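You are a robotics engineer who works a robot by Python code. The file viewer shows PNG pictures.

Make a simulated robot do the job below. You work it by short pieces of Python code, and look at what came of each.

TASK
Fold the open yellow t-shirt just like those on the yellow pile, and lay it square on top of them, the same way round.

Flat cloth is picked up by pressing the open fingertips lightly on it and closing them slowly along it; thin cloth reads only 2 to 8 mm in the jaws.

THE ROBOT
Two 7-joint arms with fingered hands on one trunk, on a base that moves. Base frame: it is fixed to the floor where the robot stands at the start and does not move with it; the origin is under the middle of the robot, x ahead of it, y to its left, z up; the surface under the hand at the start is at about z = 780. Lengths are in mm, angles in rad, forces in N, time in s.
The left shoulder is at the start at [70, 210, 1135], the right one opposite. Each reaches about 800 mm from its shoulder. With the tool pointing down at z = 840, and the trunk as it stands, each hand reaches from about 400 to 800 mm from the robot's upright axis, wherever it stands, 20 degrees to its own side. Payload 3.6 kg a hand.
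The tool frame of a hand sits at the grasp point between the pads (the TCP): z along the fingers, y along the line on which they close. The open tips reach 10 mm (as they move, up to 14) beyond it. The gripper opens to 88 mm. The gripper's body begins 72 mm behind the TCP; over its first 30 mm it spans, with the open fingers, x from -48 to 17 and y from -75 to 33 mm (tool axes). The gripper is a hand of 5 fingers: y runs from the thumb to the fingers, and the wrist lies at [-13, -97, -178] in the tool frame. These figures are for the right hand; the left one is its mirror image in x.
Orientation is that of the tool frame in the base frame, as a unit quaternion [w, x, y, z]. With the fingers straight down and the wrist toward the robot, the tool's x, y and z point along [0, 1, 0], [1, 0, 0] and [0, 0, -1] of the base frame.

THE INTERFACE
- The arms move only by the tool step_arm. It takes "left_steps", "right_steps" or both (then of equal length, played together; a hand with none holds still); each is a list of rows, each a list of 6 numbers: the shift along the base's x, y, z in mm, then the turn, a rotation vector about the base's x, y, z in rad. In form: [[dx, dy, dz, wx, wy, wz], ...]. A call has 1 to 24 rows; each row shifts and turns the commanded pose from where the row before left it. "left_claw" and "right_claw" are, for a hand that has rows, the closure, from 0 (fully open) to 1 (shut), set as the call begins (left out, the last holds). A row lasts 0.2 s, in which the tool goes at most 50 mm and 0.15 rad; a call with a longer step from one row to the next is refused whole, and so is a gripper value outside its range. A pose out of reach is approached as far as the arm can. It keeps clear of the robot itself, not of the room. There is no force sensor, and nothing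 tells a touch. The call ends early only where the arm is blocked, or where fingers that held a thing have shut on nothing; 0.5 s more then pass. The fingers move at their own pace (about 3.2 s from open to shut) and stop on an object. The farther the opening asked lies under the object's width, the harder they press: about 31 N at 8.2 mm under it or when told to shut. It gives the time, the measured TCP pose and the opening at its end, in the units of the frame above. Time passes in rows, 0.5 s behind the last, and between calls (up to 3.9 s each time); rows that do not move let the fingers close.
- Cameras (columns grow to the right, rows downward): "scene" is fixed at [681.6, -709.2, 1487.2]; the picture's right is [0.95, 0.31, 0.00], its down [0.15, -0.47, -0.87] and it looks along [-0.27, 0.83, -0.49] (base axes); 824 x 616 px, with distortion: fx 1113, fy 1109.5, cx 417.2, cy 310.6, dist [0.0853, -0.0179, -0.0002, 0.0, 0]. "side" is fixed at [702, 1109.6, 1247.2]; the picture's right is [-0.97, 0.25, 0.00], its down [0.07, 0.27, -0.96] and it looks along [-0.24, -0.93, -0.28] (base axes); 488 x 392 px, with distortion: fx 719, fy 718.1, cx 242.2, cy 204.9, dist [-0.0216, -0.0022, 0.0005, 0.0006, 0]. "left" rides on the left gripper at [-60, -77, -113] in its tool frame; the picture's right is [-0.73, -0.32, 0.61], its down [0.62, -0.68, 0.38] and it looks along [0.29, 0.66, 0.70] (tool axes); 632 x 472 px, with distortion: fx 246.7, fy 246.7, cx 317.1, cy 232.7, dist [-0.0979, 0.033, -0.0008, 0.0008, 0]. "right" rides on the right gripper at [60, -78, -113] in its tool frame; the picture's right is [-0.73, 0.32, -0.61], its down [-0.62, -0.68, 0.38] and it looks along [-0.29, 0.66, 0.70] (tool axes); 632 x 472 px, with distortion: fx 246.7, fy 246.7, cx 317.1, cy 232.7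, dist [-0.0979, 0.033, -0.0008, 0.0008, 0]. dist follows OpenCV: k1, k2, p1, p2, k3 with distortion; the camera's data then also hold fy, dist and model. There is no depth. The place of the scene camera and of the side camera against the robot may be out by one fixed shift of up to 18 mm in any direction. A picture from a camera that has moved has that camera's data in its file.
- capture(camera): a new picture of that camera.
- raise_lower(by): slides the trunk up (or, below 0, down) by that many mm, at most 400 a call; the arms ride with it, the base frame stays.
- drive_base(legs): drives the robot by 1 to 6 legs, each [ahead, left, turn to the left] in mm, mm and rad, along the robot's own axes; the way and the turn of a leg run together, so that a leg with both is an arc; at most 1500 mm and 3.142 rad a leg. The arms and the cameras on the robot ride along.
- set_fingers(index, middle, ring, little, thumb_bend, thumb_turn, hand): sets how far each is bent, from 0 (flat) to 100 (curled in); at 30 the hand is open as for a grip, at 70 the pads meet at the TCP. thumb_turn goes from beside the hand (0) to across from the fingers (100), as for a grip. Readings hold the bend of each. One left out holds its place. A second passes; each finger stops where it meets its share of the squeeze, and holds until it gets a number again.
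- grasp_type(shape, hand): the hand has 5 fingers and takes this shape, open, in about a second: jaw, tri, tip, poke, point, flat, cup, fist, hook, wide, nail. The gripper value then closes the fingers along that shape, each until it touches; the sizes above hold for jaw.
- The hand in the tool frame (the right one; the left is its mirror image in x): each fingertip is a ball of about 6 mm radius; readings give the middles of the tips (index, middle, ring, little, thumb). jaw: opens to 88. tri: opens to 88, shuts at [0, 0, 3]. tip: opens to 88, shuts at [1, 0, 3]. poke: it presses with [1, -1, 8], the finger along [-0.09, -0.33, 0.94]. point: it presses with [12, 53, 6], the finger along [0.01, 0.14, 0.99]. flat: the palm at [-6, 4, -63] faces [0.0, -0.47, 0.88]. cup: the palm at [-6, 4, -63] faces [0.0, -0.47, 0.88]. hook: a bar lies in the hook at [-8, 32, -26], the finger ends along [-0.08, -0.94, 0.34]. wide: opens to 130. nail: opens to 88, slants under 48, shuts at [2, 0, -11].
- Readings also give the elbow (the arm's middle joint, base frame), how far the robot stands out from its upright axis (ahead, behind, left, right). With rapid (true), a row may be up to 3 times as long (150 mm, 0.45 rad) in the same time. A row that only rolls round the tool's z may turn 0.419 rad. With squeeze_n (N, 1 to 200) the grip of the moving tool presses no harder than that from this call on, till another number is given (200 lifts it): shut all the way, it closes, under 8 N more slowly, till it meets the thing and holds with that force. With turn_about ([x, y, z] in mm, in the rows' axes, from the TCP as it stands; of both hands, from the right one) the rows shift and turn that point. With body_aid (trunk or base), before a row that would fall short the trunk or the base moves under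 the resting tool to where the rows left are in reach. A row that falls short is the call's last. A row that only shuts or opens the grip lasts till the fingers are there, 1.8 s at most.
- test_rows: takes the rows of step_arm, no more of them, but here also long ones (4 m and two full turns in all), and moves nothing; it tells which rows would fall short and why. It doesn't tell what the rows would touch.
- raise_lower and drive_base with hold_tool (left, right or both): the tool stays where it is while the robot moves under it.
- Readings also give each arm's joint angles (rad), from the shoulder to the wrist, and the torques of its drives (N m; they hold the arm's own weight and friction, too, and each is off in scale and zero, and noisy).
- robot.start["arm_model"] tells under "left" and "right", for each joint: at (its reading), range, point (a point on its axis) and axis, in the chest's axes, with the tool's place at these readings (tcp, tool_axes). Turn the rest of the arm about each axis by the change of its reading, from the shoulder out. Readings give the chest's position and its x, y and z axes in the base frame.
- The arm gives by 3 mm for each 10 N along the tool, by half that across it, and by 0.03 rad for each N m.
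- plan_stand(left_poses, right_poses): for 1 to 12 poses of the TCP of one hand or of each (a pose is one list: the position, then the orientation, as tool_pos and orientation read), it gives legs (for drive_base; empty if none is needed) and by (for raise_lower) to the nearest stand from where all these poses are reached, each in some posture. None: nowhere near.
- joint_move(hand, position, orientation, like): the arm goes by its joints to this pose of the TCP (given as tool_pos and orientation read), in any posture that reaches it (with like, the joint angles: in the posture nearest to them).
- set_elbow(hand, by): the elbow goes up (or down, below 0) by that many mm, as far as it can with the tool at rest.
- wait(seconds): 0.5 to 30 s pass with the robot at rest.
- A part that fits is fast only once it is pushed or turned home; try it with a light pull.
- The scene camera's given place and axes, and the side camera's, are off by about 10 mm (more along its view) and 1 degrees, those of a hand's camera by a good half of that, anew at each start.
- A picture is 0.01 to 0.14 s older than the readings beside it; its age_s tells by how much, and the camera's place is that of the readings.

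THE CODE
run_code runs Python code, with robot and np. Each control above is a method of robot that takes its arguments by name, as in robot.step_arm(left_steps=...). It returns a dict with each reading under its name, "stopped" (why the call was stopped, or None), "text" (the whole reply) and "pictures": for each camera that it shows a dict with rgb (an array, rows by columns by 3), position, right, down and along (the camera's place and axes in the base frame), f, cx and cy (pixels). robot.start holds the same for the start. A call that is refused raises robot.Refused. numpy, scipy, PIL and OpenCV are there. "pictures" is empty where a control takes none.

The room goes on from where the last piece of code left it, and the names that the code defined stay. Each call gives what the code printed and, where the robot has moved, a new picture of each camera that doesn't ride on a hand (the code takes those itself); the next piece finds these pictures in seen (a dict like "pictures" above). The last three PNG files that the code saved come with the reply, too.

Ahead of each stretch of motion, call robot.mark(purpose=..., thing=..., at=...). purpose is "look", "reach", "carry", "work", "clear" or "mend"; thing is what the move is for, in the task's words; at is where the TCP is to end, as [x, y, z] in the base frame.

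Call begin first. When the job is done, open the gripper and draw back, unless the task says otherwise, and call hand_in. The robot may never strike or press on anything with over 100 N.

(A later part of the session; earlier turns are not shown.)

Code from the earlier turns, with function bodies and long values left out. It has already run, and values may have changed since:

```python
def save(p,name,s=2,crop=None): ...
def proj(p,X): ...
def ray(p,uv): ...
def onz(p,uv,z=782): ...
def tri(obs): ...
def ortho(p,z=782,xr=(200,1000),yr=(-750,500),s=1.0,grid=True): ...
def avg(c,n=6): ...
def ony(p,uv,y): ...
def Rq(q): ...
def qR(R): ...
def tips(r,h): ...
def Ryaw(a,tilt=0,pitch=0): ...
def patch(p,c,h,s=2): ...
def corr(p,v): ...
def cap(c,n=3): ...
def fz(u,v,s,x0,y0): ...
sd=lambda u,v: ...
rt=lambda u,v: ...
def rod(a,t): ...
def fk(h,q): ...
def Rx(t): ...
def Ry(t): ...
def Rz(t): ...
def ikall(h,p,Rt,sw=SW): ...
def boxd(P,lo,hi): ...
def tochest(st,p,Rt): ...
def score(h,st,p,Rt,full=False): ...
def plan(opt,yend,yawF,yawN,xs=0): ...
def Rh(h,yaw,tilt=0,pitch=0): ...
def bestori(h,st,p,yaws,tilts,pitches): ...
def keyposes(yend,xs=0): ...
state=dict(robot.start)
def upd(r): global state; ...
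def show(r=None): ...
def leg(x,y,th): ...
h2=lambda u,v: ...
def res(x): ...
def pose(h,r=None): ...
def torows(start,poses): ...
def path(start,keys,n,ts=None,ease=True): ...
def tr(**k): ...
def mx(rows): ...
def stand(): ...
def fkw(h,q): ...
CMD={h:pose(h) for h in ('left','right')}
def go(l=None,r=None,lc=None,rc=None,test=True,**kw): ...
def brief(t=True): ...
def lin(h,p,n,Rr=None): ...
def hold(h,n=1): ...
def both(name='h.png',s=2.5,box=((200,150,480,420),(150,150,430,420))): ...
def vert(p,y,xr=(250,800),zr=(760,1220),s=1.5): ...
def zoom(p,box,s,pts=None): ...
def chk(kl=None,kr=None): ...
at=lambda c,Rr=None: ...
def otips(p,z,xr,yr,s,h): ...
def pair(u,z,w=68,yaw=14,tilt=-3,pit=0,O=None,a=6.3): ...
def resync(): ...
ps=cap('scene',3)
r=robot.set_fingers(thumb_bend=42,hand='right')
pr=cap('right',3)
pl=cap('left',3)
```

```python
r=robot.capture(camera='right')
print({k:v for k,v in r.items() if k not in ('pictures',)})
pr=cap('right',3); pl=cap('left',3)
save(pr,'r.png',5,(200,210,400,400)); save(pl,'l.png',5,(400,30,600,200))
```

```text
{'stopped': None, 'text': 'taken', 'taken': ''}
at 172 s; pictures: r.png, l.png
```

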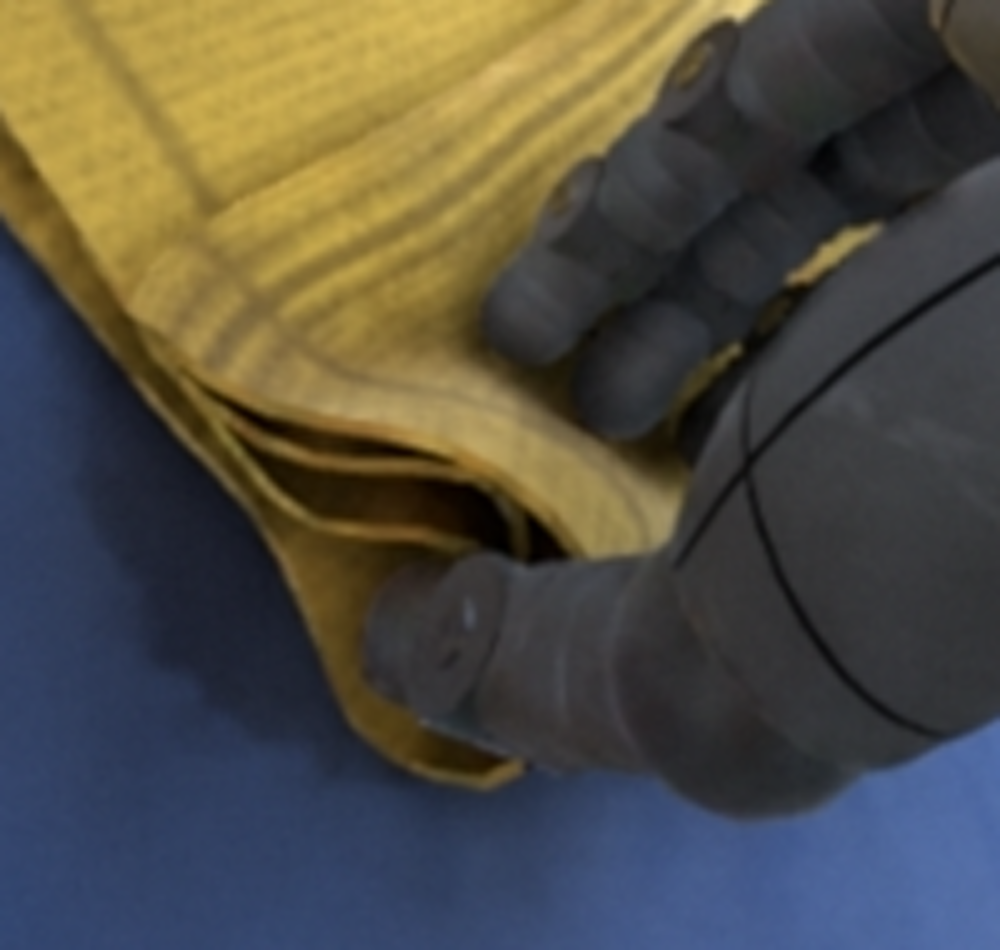

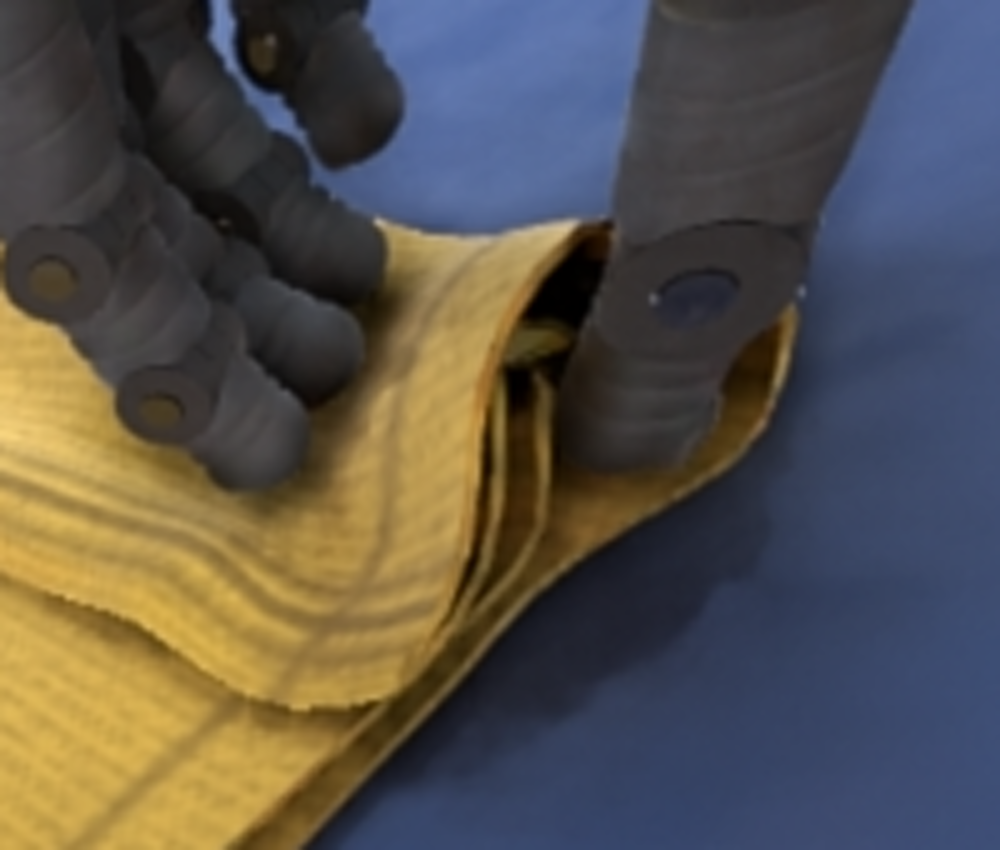

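```python
robot.mark(purpose='mend',thing='hem of the yellow t-shirt',at=[323,142,791])
R7=Rh('right',21.3,-2,7.5)
go(r=[(np.array([325.,142.6,799]),Rh('right',21.3,-2,6))])
r=robot.set_fingers(thumb_bend=33,index=68,middle=68,hand='right'); upd(r)
print(r['right_fingertips'], r['right_bend']); print(np.round(tips(state,'right'),1))
pr=cap('right',3); pl=cap('left',3)
save(pr,'r.png',5,(200,210,400,420)); save(pl,'l.png',5,(400,30,620,200))
```

```text
left [314.6 274.  793.3] err [-0.4  2.   3.5] rot [-0.001 -0.005  0.002] w 0.0 tipz [790.6 791.  793.6 803.4 791.3]
    bend [67.0, 68.0, 68.0, 68.0, 71.0, 100.0] tq [0.16, 1.54, -0.74, 1.71, 0.13, -0.38, 0.02]
right [322.8 143.6 800.4] err [-2.2  1.   1.4] rot [0.002 0.003 0.005] w 30.8 tipz [798.3 797.  800.2 810.  793.7]
    bend [68.0, 68.0, 68.0, 68.0, 48.0, 99.0] tq [7.56, 1.65, 4.2, 5.47, -0.27, 0.22, -0.05]
t 172.5 chest [-40.6, 154.4, 1239.0]
[[4.3, 7.6, 3.1], [-9.7, 7.5, 3.8], [-23.0, 9.2, 0.3], [-35.1, 10.0, -10.0], [-2.1, -47.4, 2.4]] [68.0, 68.0, 68.0, 68.0, 36.0, 99.0]
[[328.7 150.6 798.4]
 [333.8 137.6 797.1]
 [340.  125.6 800.3]
 [344.4 113.9 810.1]
 [280.1 124.6 793.2]]
at 173 s; pictures: scene, side, r.png, l.png
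```

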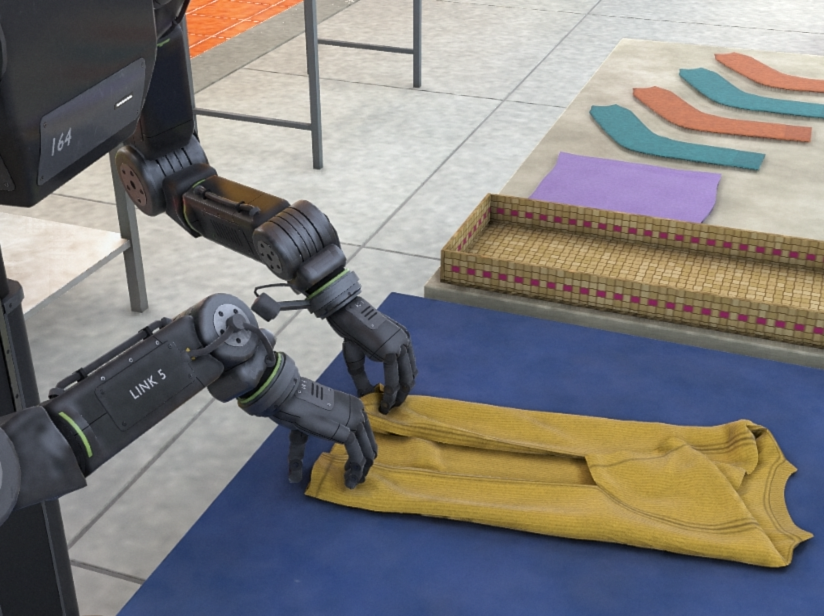

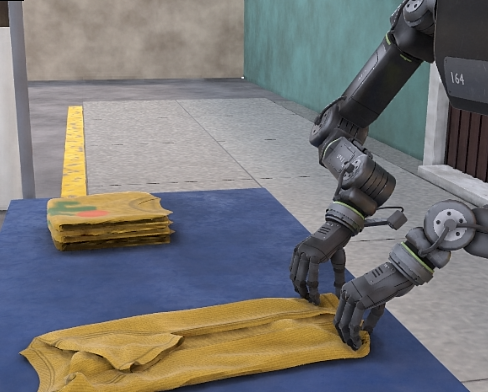

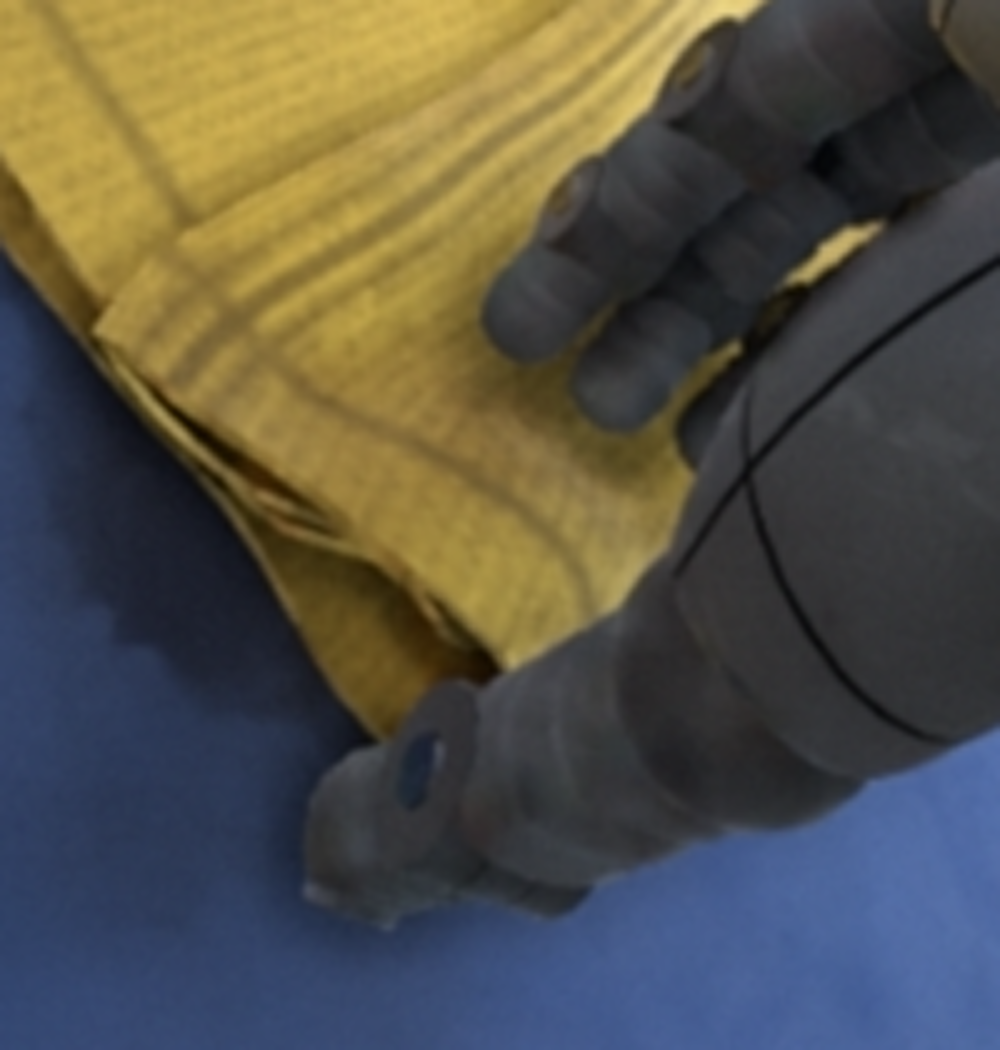

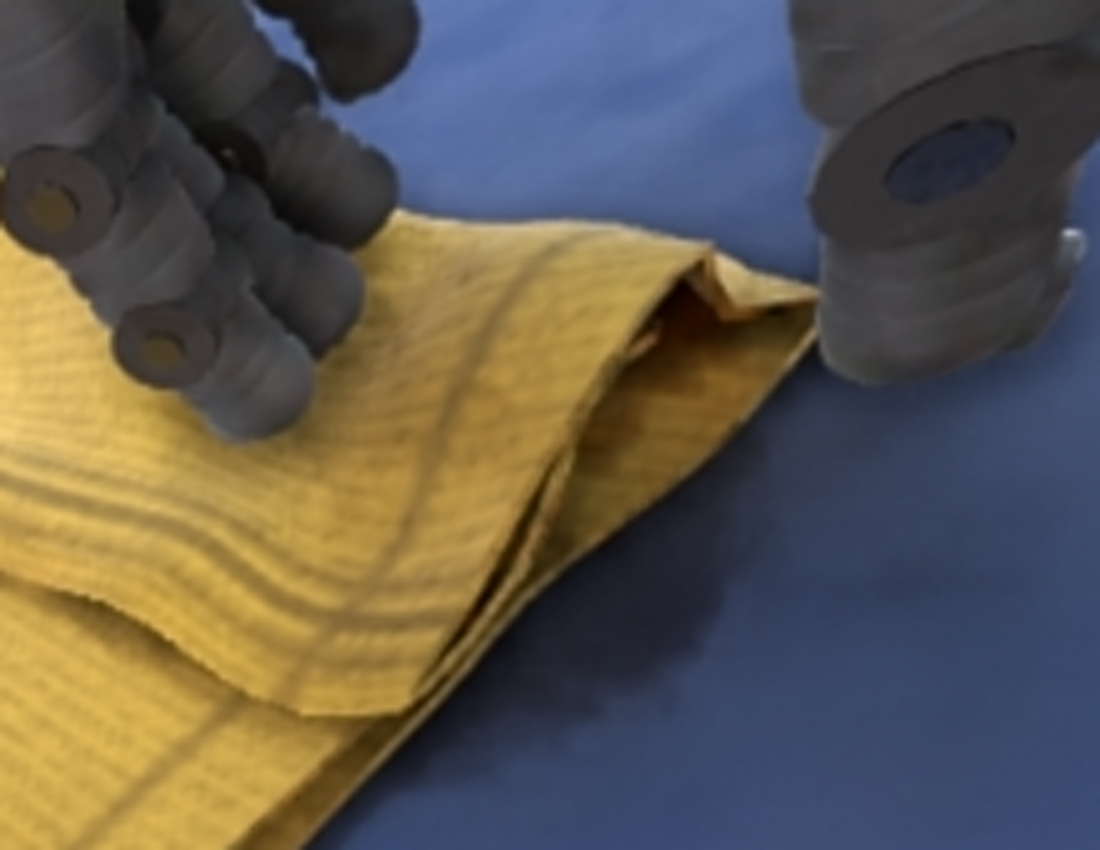

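```python
er=np.array([(0,250),(95,350),(165,440),(215,500),(260,570),(300,640),(335,700),(375,738)])/5+np.array([200,210])-0.5
el=np.array([(270,848),(350,775),(430,700),(520,605),(600,545),(700,470),(760,400),(815,320)])/5+np.array([400,30])-0.5
def dcurve(q,c):
    best=1e9
    for a,b in zip(c[:-1],c[1:]):
        t=np.clip(np.dot(q-a,b-a)/np.dot(b-a,b-a),0,1); best=min(best,np.linalg.norm(a+t*(b-a)-q))
    return best
a=np.radians(6.3)
def uv(P,O=np.array([289,206.]),a=a):
    d=np.array(P[:2])-O; return np.array([d[0]*np.cos(a)+d[1]*np.sin(a),-d[0]*np.sin(a)+d[1]*np.cos(a)])
for q in er:
    res=[]
    for z in np.arange(772,805,0.25):
        P=np.array(onz(pr,q,z)).ravel(); res.append((dcurve(np.array(proj(pl,P)).ravel(),el),z,P))
    d,z,P=min(res,key=lambda x:x[0]); print(np.round(P,1),round(d,2),np.round(uv(P),1))
print([np.round(uv(t),1) for t in tips(state,'right')])
print([np.round(uv(t),1) for t in tips(state,'left')])
```

```text
[287.9 187.7 792.5] 0.03 [ -3.1 -18.1]
[296.2 176.8 779.5] 0.02 [  3.9 -29.8]
[297.7 165.1 777. ] 0.01 [  4.2 -41.6]
[298.2 156.9 777. ] 0.01 [  3.7 -49.8]
[297.  148.3 777.8] 0.02 [  1.7 -58.2]
[296.1 140.1 777.2] 0.02 [ -0.2 -66.3]
[295.2 133.  777. ] 0.02 [ -1.9 -73.2]
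[298.5 125.7 772. ] 0.28 [  0.7 -80.8]
[array([ 33.4, -59.4]), array([ 37. , -72.9]), array([ 41.9, -85.5]), array([ 44.9, -97.6]), array([-17.8, -79.9])]
[array([39.6, 57.5]), array([42.7, 70.8]), array([47.7, 84.4]), array([51.5, 97.6]), array([26.6, 63.2])]
at 173 s; pictures: none, as the robot has not moved
```

```python
robot.mark(purpose='mend',thing='hem of the yellow t-shirt',at=[326,146,791])
r=robot.set_fingers(thumb_bend=41,hand='right'); upd(r)
print(r['right_fingertips'][4], r['right_bend'])
go(r=[(np.array([326.,145,796]),Rh('right',21.3,-1,9)),(np.array([326.,146,790.5]),Rh('right',21.3,-1,10))])
print([np.round(uv(t),1) for t in tips(state,'right')])
pl=cap('left',3); save(pl,'l.png',5,(400,30,620,200))
```

```text
[0.2, -39.7, 3.9] [68.0, 68.0, 68.0, 68.0, 44.0, 99.0]
left [314.3 274.  793.3] err [-0.7  2.   3.5] rot [-0.001 -0.005  0.002] w 0.0 tipz [789.6 791.  793.6 803.4 791.3]
    bend [67.0, 68.0, 68.0, 68.0, 71.0, 100.0] tq [0.11, 1.63, -0.88, 1.8, 0.16, -0.48, 0.05]
right [323.4 147.8 795.4] err [-2.6  1.8  4.9] rot [-0.002  0.008  0.01 ] w 33.0 tipz [793.7 792.7 796.2 806.3 786.7]
    bend [68.0, 68.0, 68.0, 68.0, 42.0, 100.0] tq [4.77, 1.39, 1.34, 1.99, 0.16, 0.01, -0.14]
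t 175.2 chest [-41.4, 154.3, 1238.4]
[array([ 34.4, -55.3]), array([ 38.1, -68.8]), array([ 42.8, -81.4]), array([ 45.2, -93.4]), array([ -8.2, -74. ])]
at 175 s; pictures: scene, side, l.png
```

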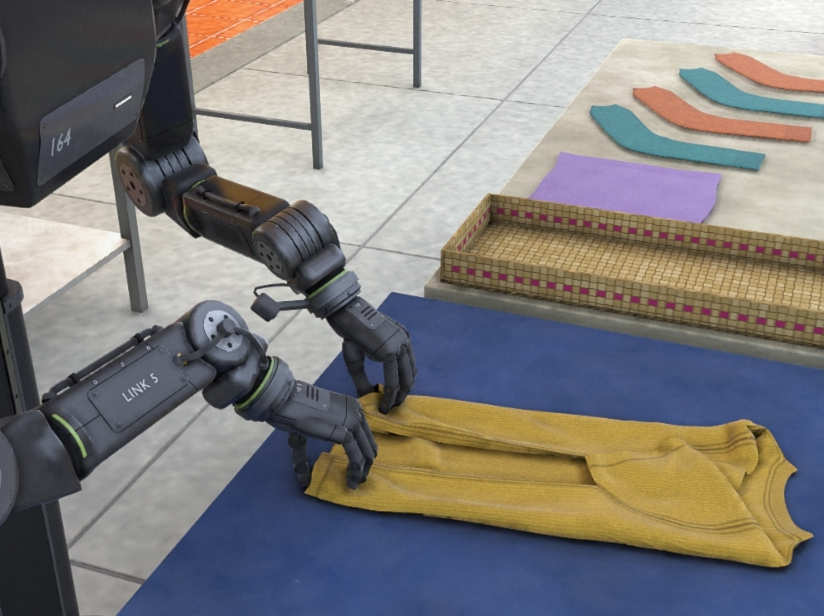

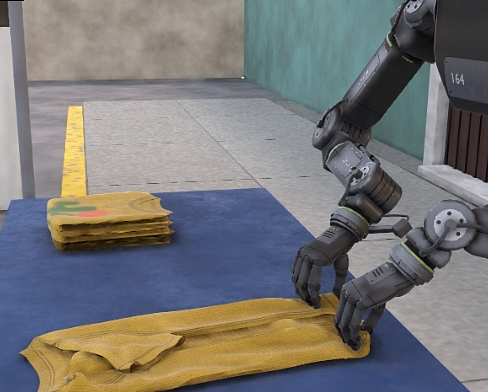

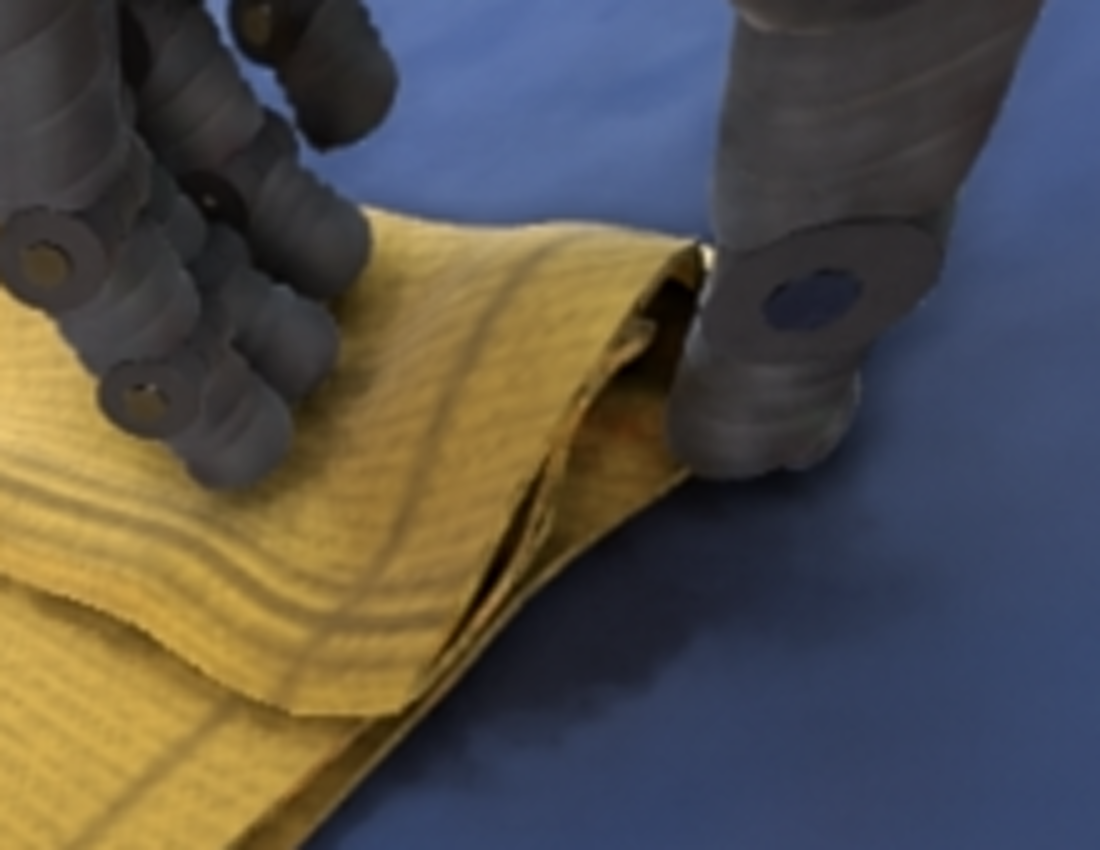

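```python
r=robot.set_fingers(thumb_bend=71,hand='right'); upd(r)
print(r['right_fingertips'], r['right_bend'], r['right_tool_pos']); print(np.round(tips(state,'right'),1))
pr=cap('right',3); pl=cap('left',3)
save(pr,'r.png',5,(200,210,400,400)); save(pl,'l.png',5,(400,30,600,200))
```

```text
[[4.3, 7.6, 3.1], [-9.7, 7.5, 3.8], [-23.0, 9.2, 0.3], [-35.1, 10.0, -10.0], [1.2, -19.0, 2.1]] [68.0, 68.0, 68.0, 68.0, 58.0, 100.0] [323.2, 147.2, 793.1]
[[329.  154.2 791.4]
 [334.2 141.2 790.4]
 [340.2 129.2 793.9]
 [343.8 117.4 804. ]
 [305.6 141.6 787.9]]
at 177 s; pictures: scene, side, r.png, l.png
```

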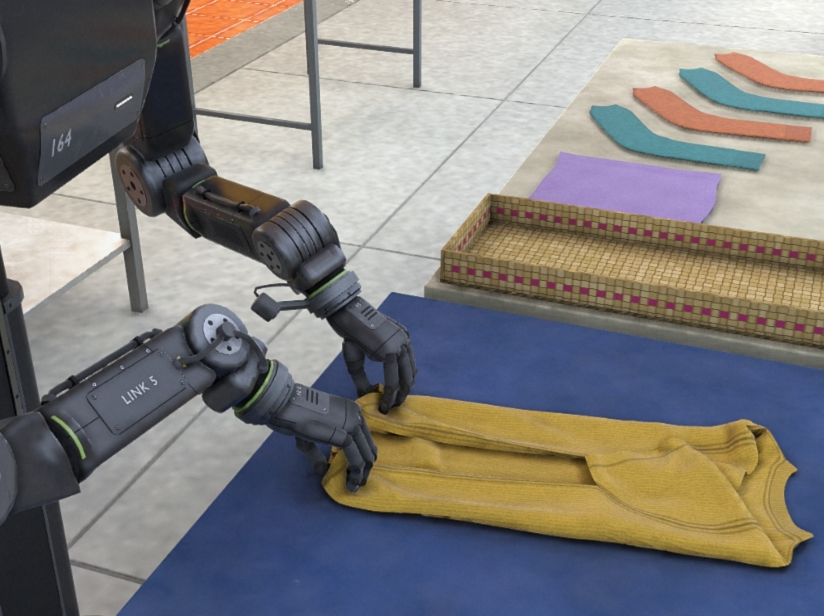

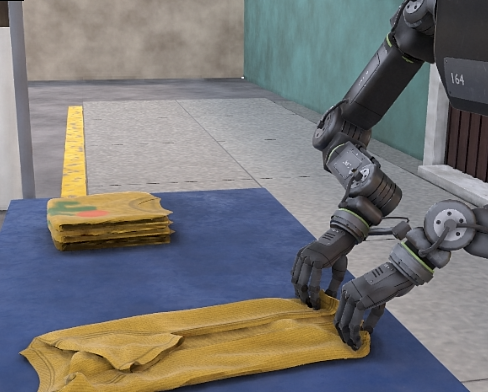

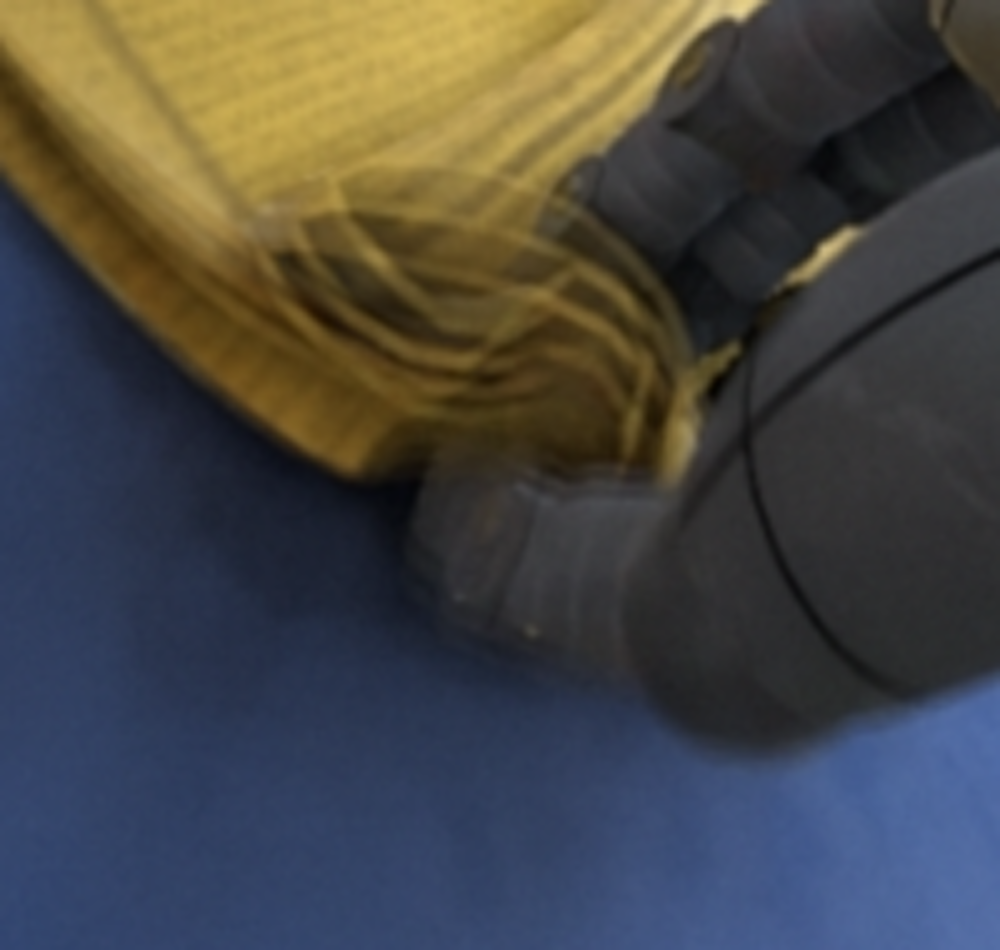

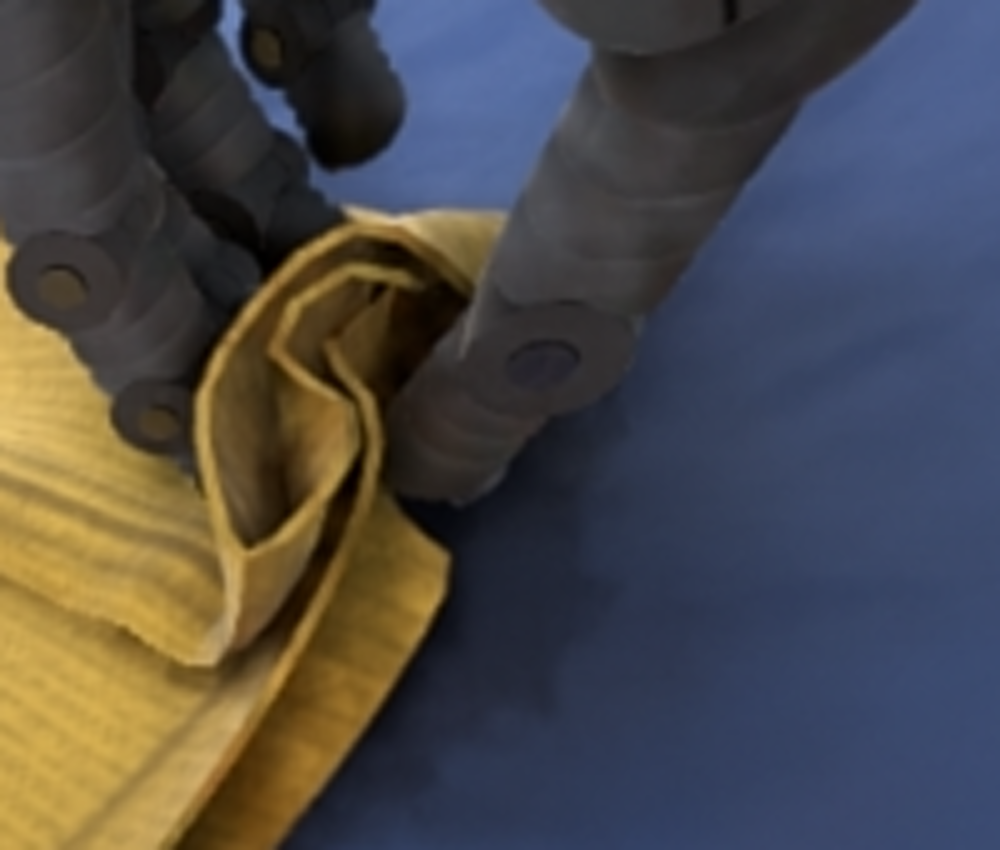

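```python
pr=cap('right',3); pl=cap('left',3)
save(pr,'r.png',5,(200,210,400,400)); save(pl,'l.png',5,(400,30,600,200))
```

```text
at 177 s; pictures: r.png, l.png
```

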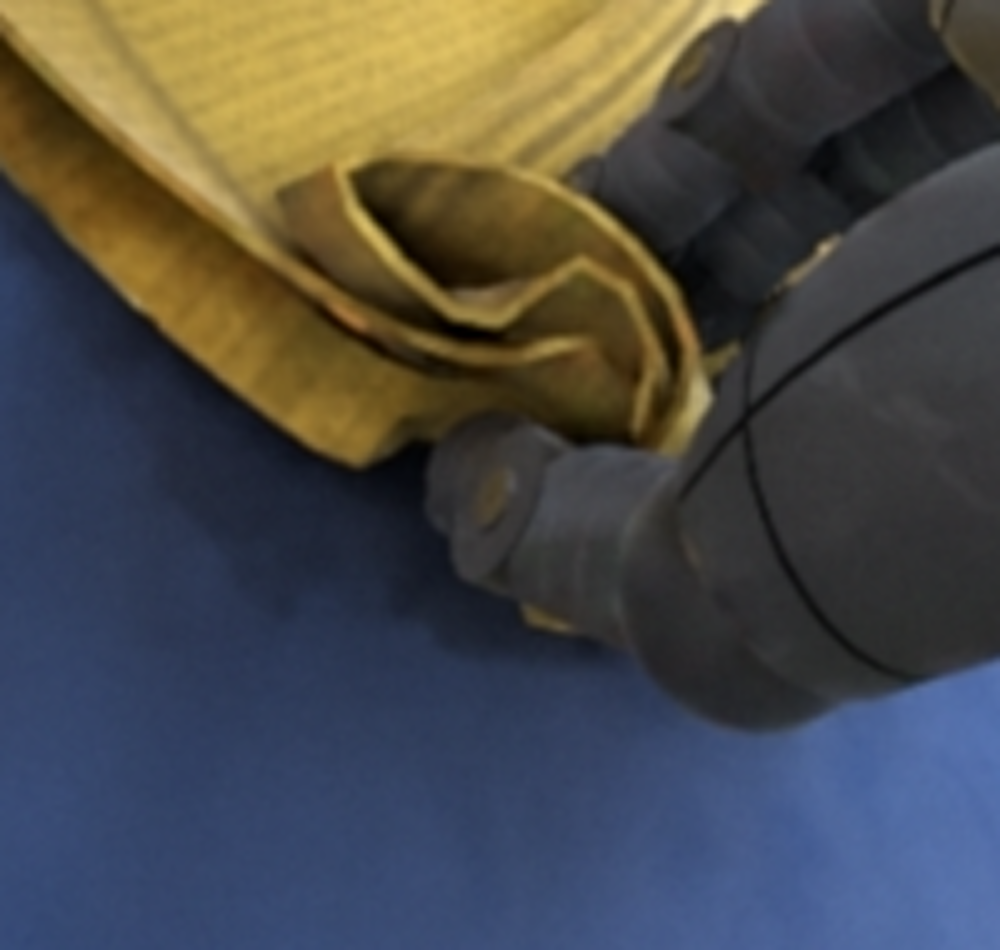

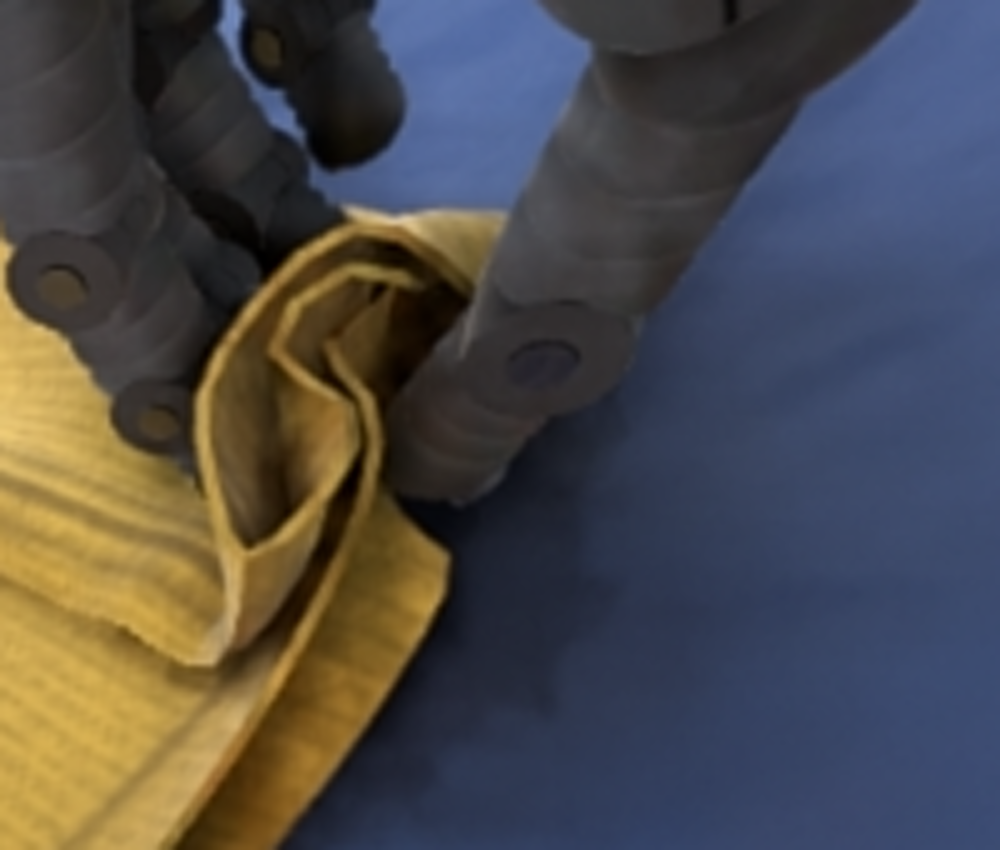

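```python
robot.mark(purpose='work',thing='hem of the yellow t-shirt',at=[340,210,850])
pL,RL=CMD['left']; pR,RR=CMD['right']
go(l=[(pL+np.array([0,0,0.8]),RL)]*3,r=[(pR,RR)]*3,lc=1,rc=1)
print(state['left_fingertips'],state['right_fingertips'])
pr=cap('right',3); pl=cap('left',3)
save(pr,'r.png',3,(100,50,420,400)); save(pl,'l.png',3,(220,30,600,350))
```

```text
left [314.2 274.5 793.8] err [-0.8  2.5  3.2] rot [-0.001 -0.005  0.002] w 0.0 tipz [789.3 792.  793.  802.2 789.9]
    bend [65.0, 73.0, 72.0, 72.0, 70.0, 100.0] tq [0.45, 1.28, -1.06, 2.37, 0.28, 0.03, 0.09]
right [323.8 147.5 793.6] err [-2.2  1.5  3.1] rot [-0.001  0.002  0.008] w 0.0 tipz [789.4 789.1 792.9 802.6 788.9]
    bend [69.0, 71.0, 72.0, 72.0, 68.0, 100.0] tq [4.9, 1.91, 3.07, 3.61, -0.02, -0.14, -0.09]
t 178.7 chest [-41.0, 154.9, 1238.3]
[[-6.3, 6.2, 5.3], [8.7, -0.9, 1.4], [22.5, -0.9, -0.1], [35.7, 0.3, -9.7], [-3.1, -3.9, 3.7]] [[4.9, 2.6, 4.8], [-9.6, 2.1, 4.8], [-24.0, -0.1, 0.3], [-36.4, -0.2, -9.8], [1.1, -10.0, 3.1]]
at 179 s; pictures: scene, side, r.png, l.png
```

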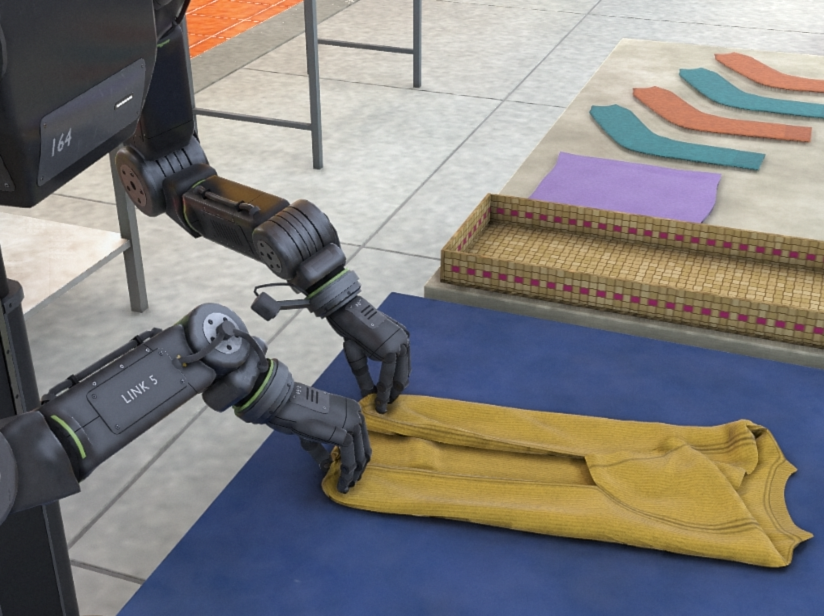

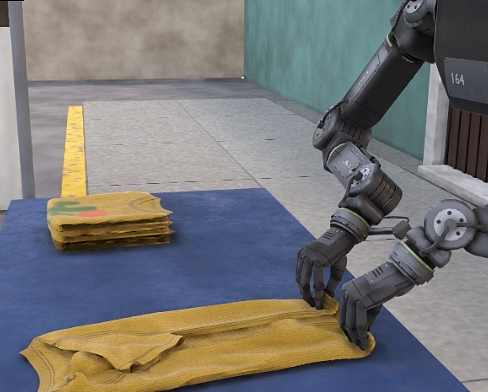

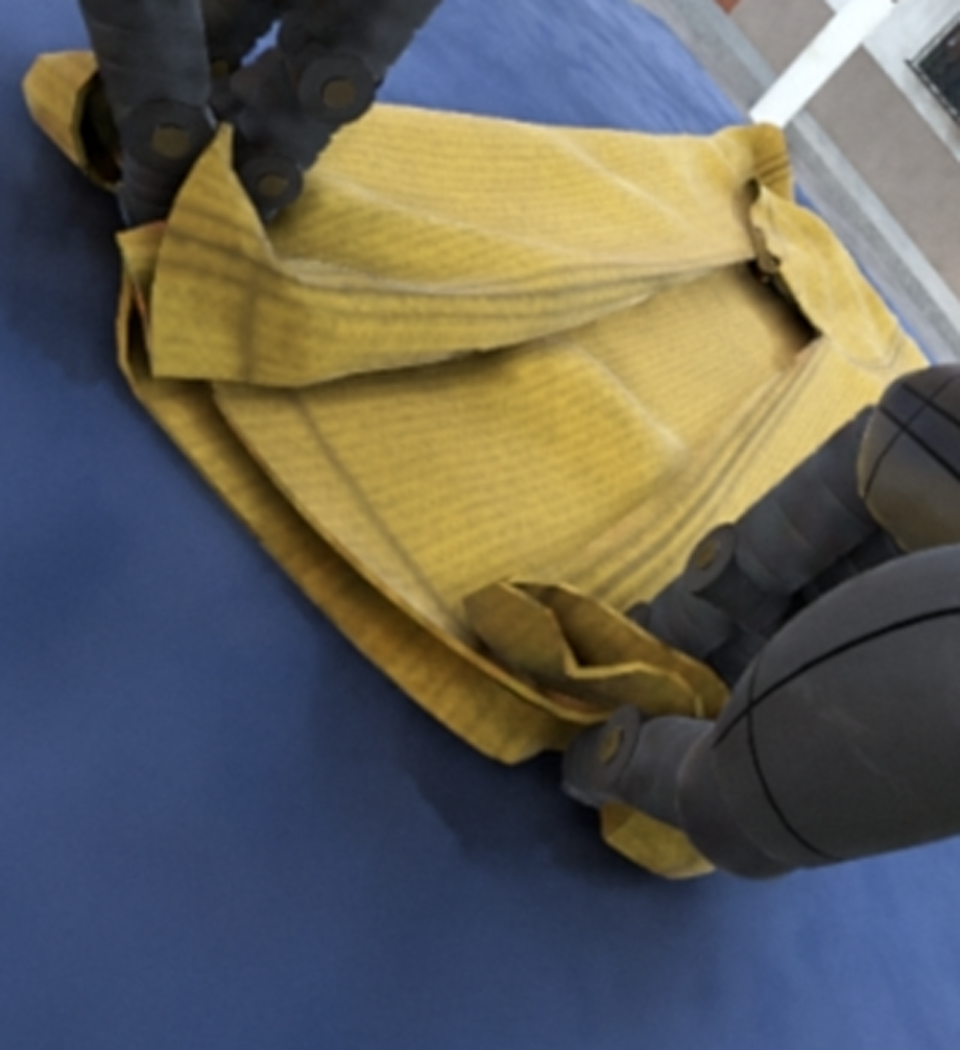

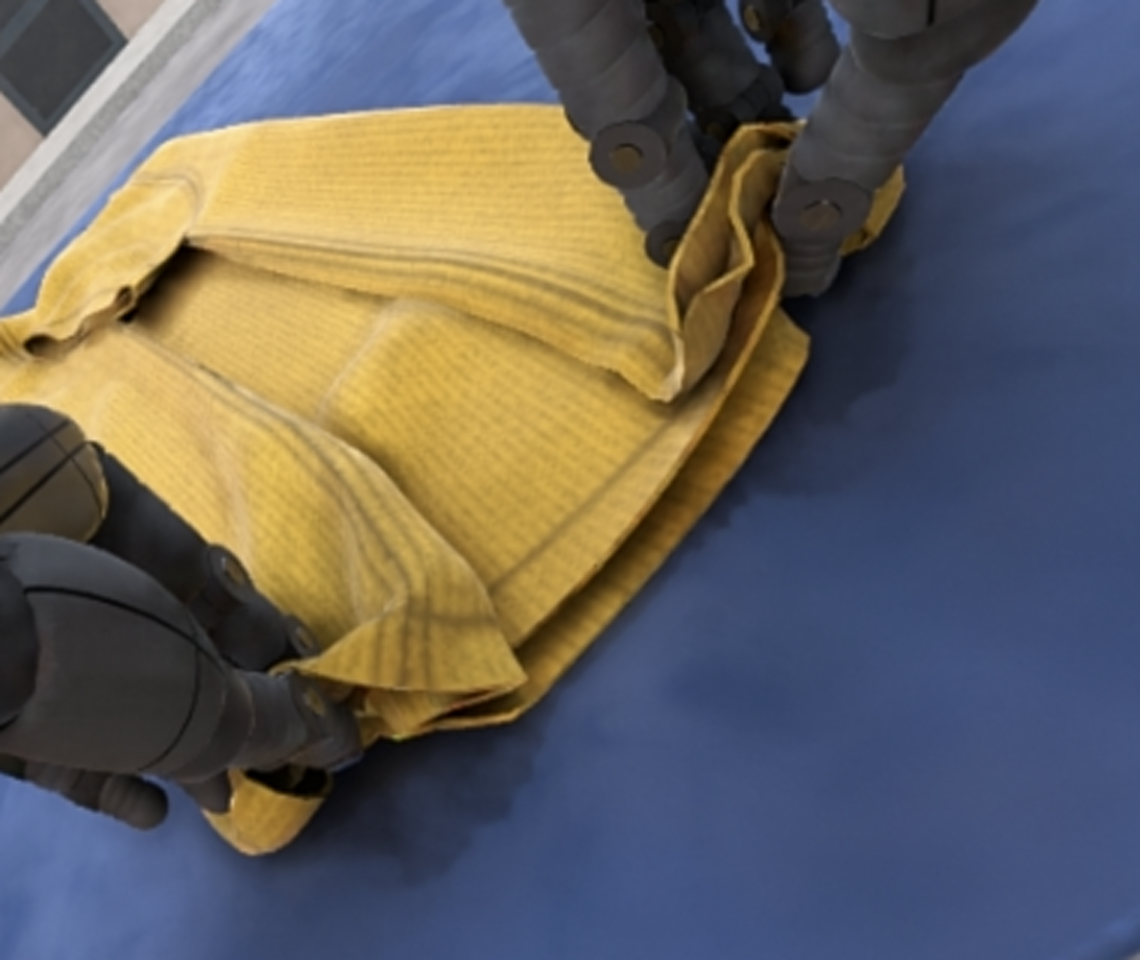

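```python
robot.mark(purpose='work',thing='hem of the yellow t-shirt',at=[438,222,955])
ks=[pair(38,825,64,15,-2,7),pair(70,890,64,15,-2,10),pair(150,955,64,15,-2,12)]
L=path(CMD['left'],[k[0] for k in ks],12); Rr=path(CMD['right'],[k[1] for k in ks],12)
go(l=L,r=Rr)
pr=cap('right',3); pl=cap('left',3)
save(pr,'r.png',1.6); save(pl,'l.png',1.6)
```

```text
left [430.4 288.2 955.4] err [-0.7  2.1  0.4] rot [ 0.003  0.002 -0.001] w 0.0 tipz [951.7 953.9 954.6 963.8 951.1]
    bend [65.0, 73.0, 72.0, 72.0, 70.0, 100.0] tq [6.86, 1.38, 1.11, 3.63, -0.14, 0.92, 0.12]
right [443.4 159.8 956.1] err [-1.7  1.   1.1] rot [0.001 0.002 0.007] w 0.0 tipz [952.1 951.6 954.9 964.3 951. ]
    bend [69.0, 71.0, 72.0, 72.0, 68.0, 100.0] tq [11.17, 0.19, 5.13, 3.66, -0.48, 0.47, -0.01]
t 181.6 chest [-38.4, 154.7, 1238.5]
at 182 s; pictures: scene, side, r.png, l.png
```

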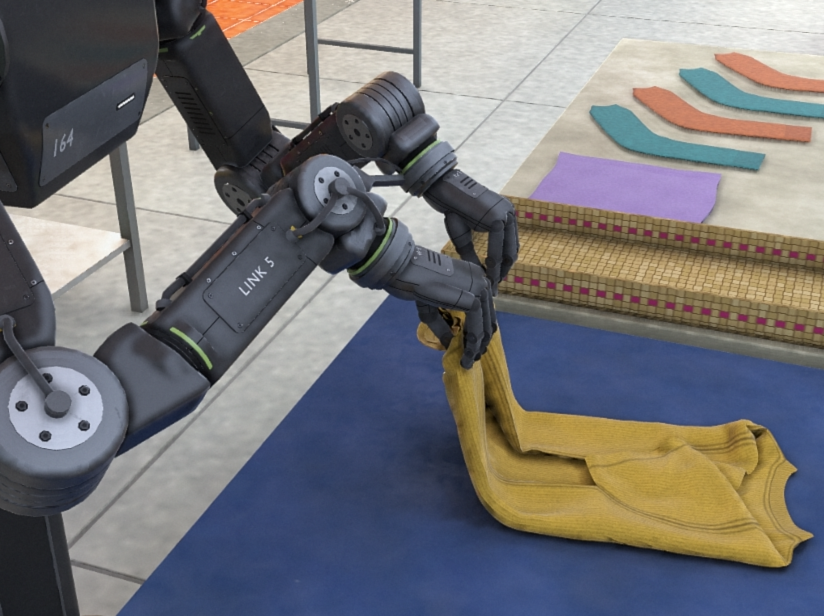

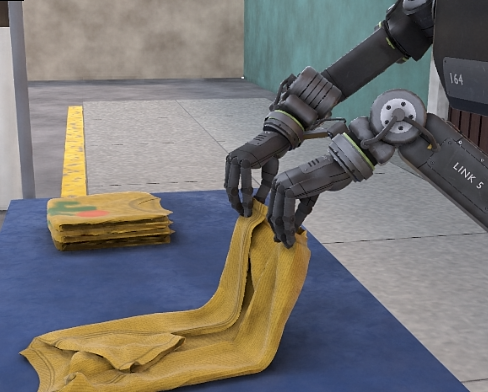

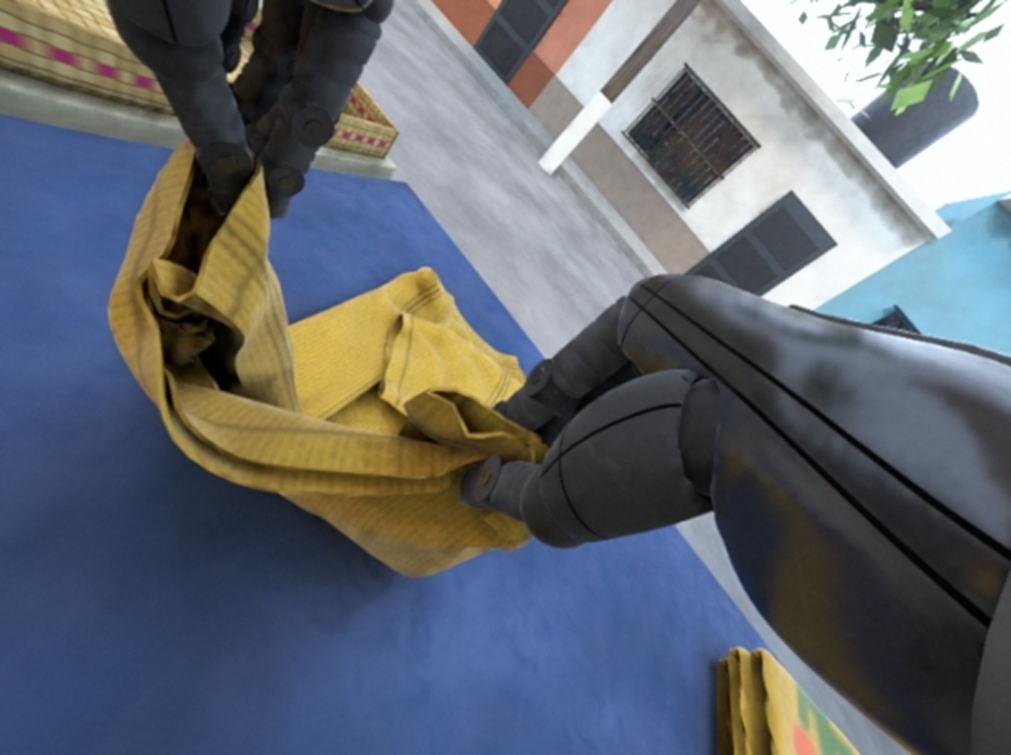

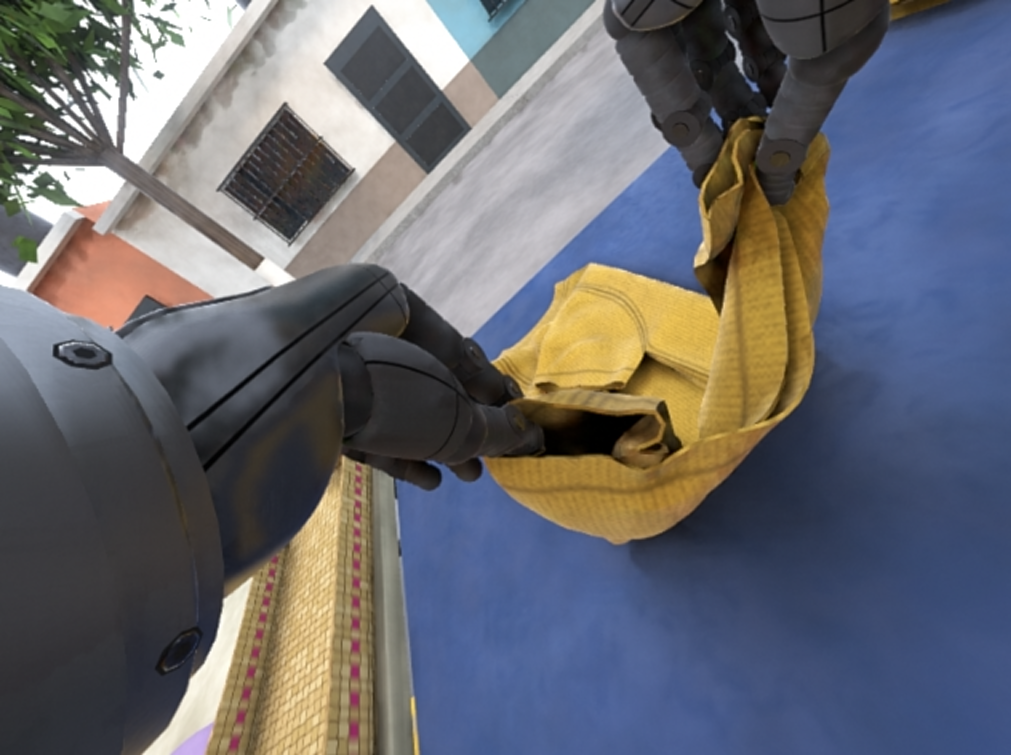

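```python
save(pr,'r.png',4.5,(50,60,270,330)); save(pl,'l.png',4.5,(290,200,530,360))
pd=cap('side',3); ps=cap('scene',3)
from PIL import Image
A=Image.fromarray(np.uint8(pd['rgb'])).crop((190,170,340,390)).resize((675,990),Image.BICUBIC)
B=Image.fromarray(np.uint8(ps['rgb'])).crop((400,270,580,550)).resize((636,990),Image.BICUBIC)
C=Image.new('RGB',(1311,990)); C.paste(A,(0,0)); C.paste(B,(675,0)); C.save('s.png')
print(state['left_fingertips'],state['right_fingertips'])
```

```text
[[-6.3, 6.2, 5.3], [8.1, -2.9, 0.7], [22.5, -0.9, -0.1], [35.7, 0.3, -9.7], [-3.1, -3.9, 3.7]] [[4.9, 2.6, 4.8], [-8.8, 1.7, 4.6], [-24.0, -0.1, 0.3], [-36.4, -0.2, -9.8], [1.1, -10.0, 3.1]]
at 182 s; pictures: r.png, l.png, s.png
```

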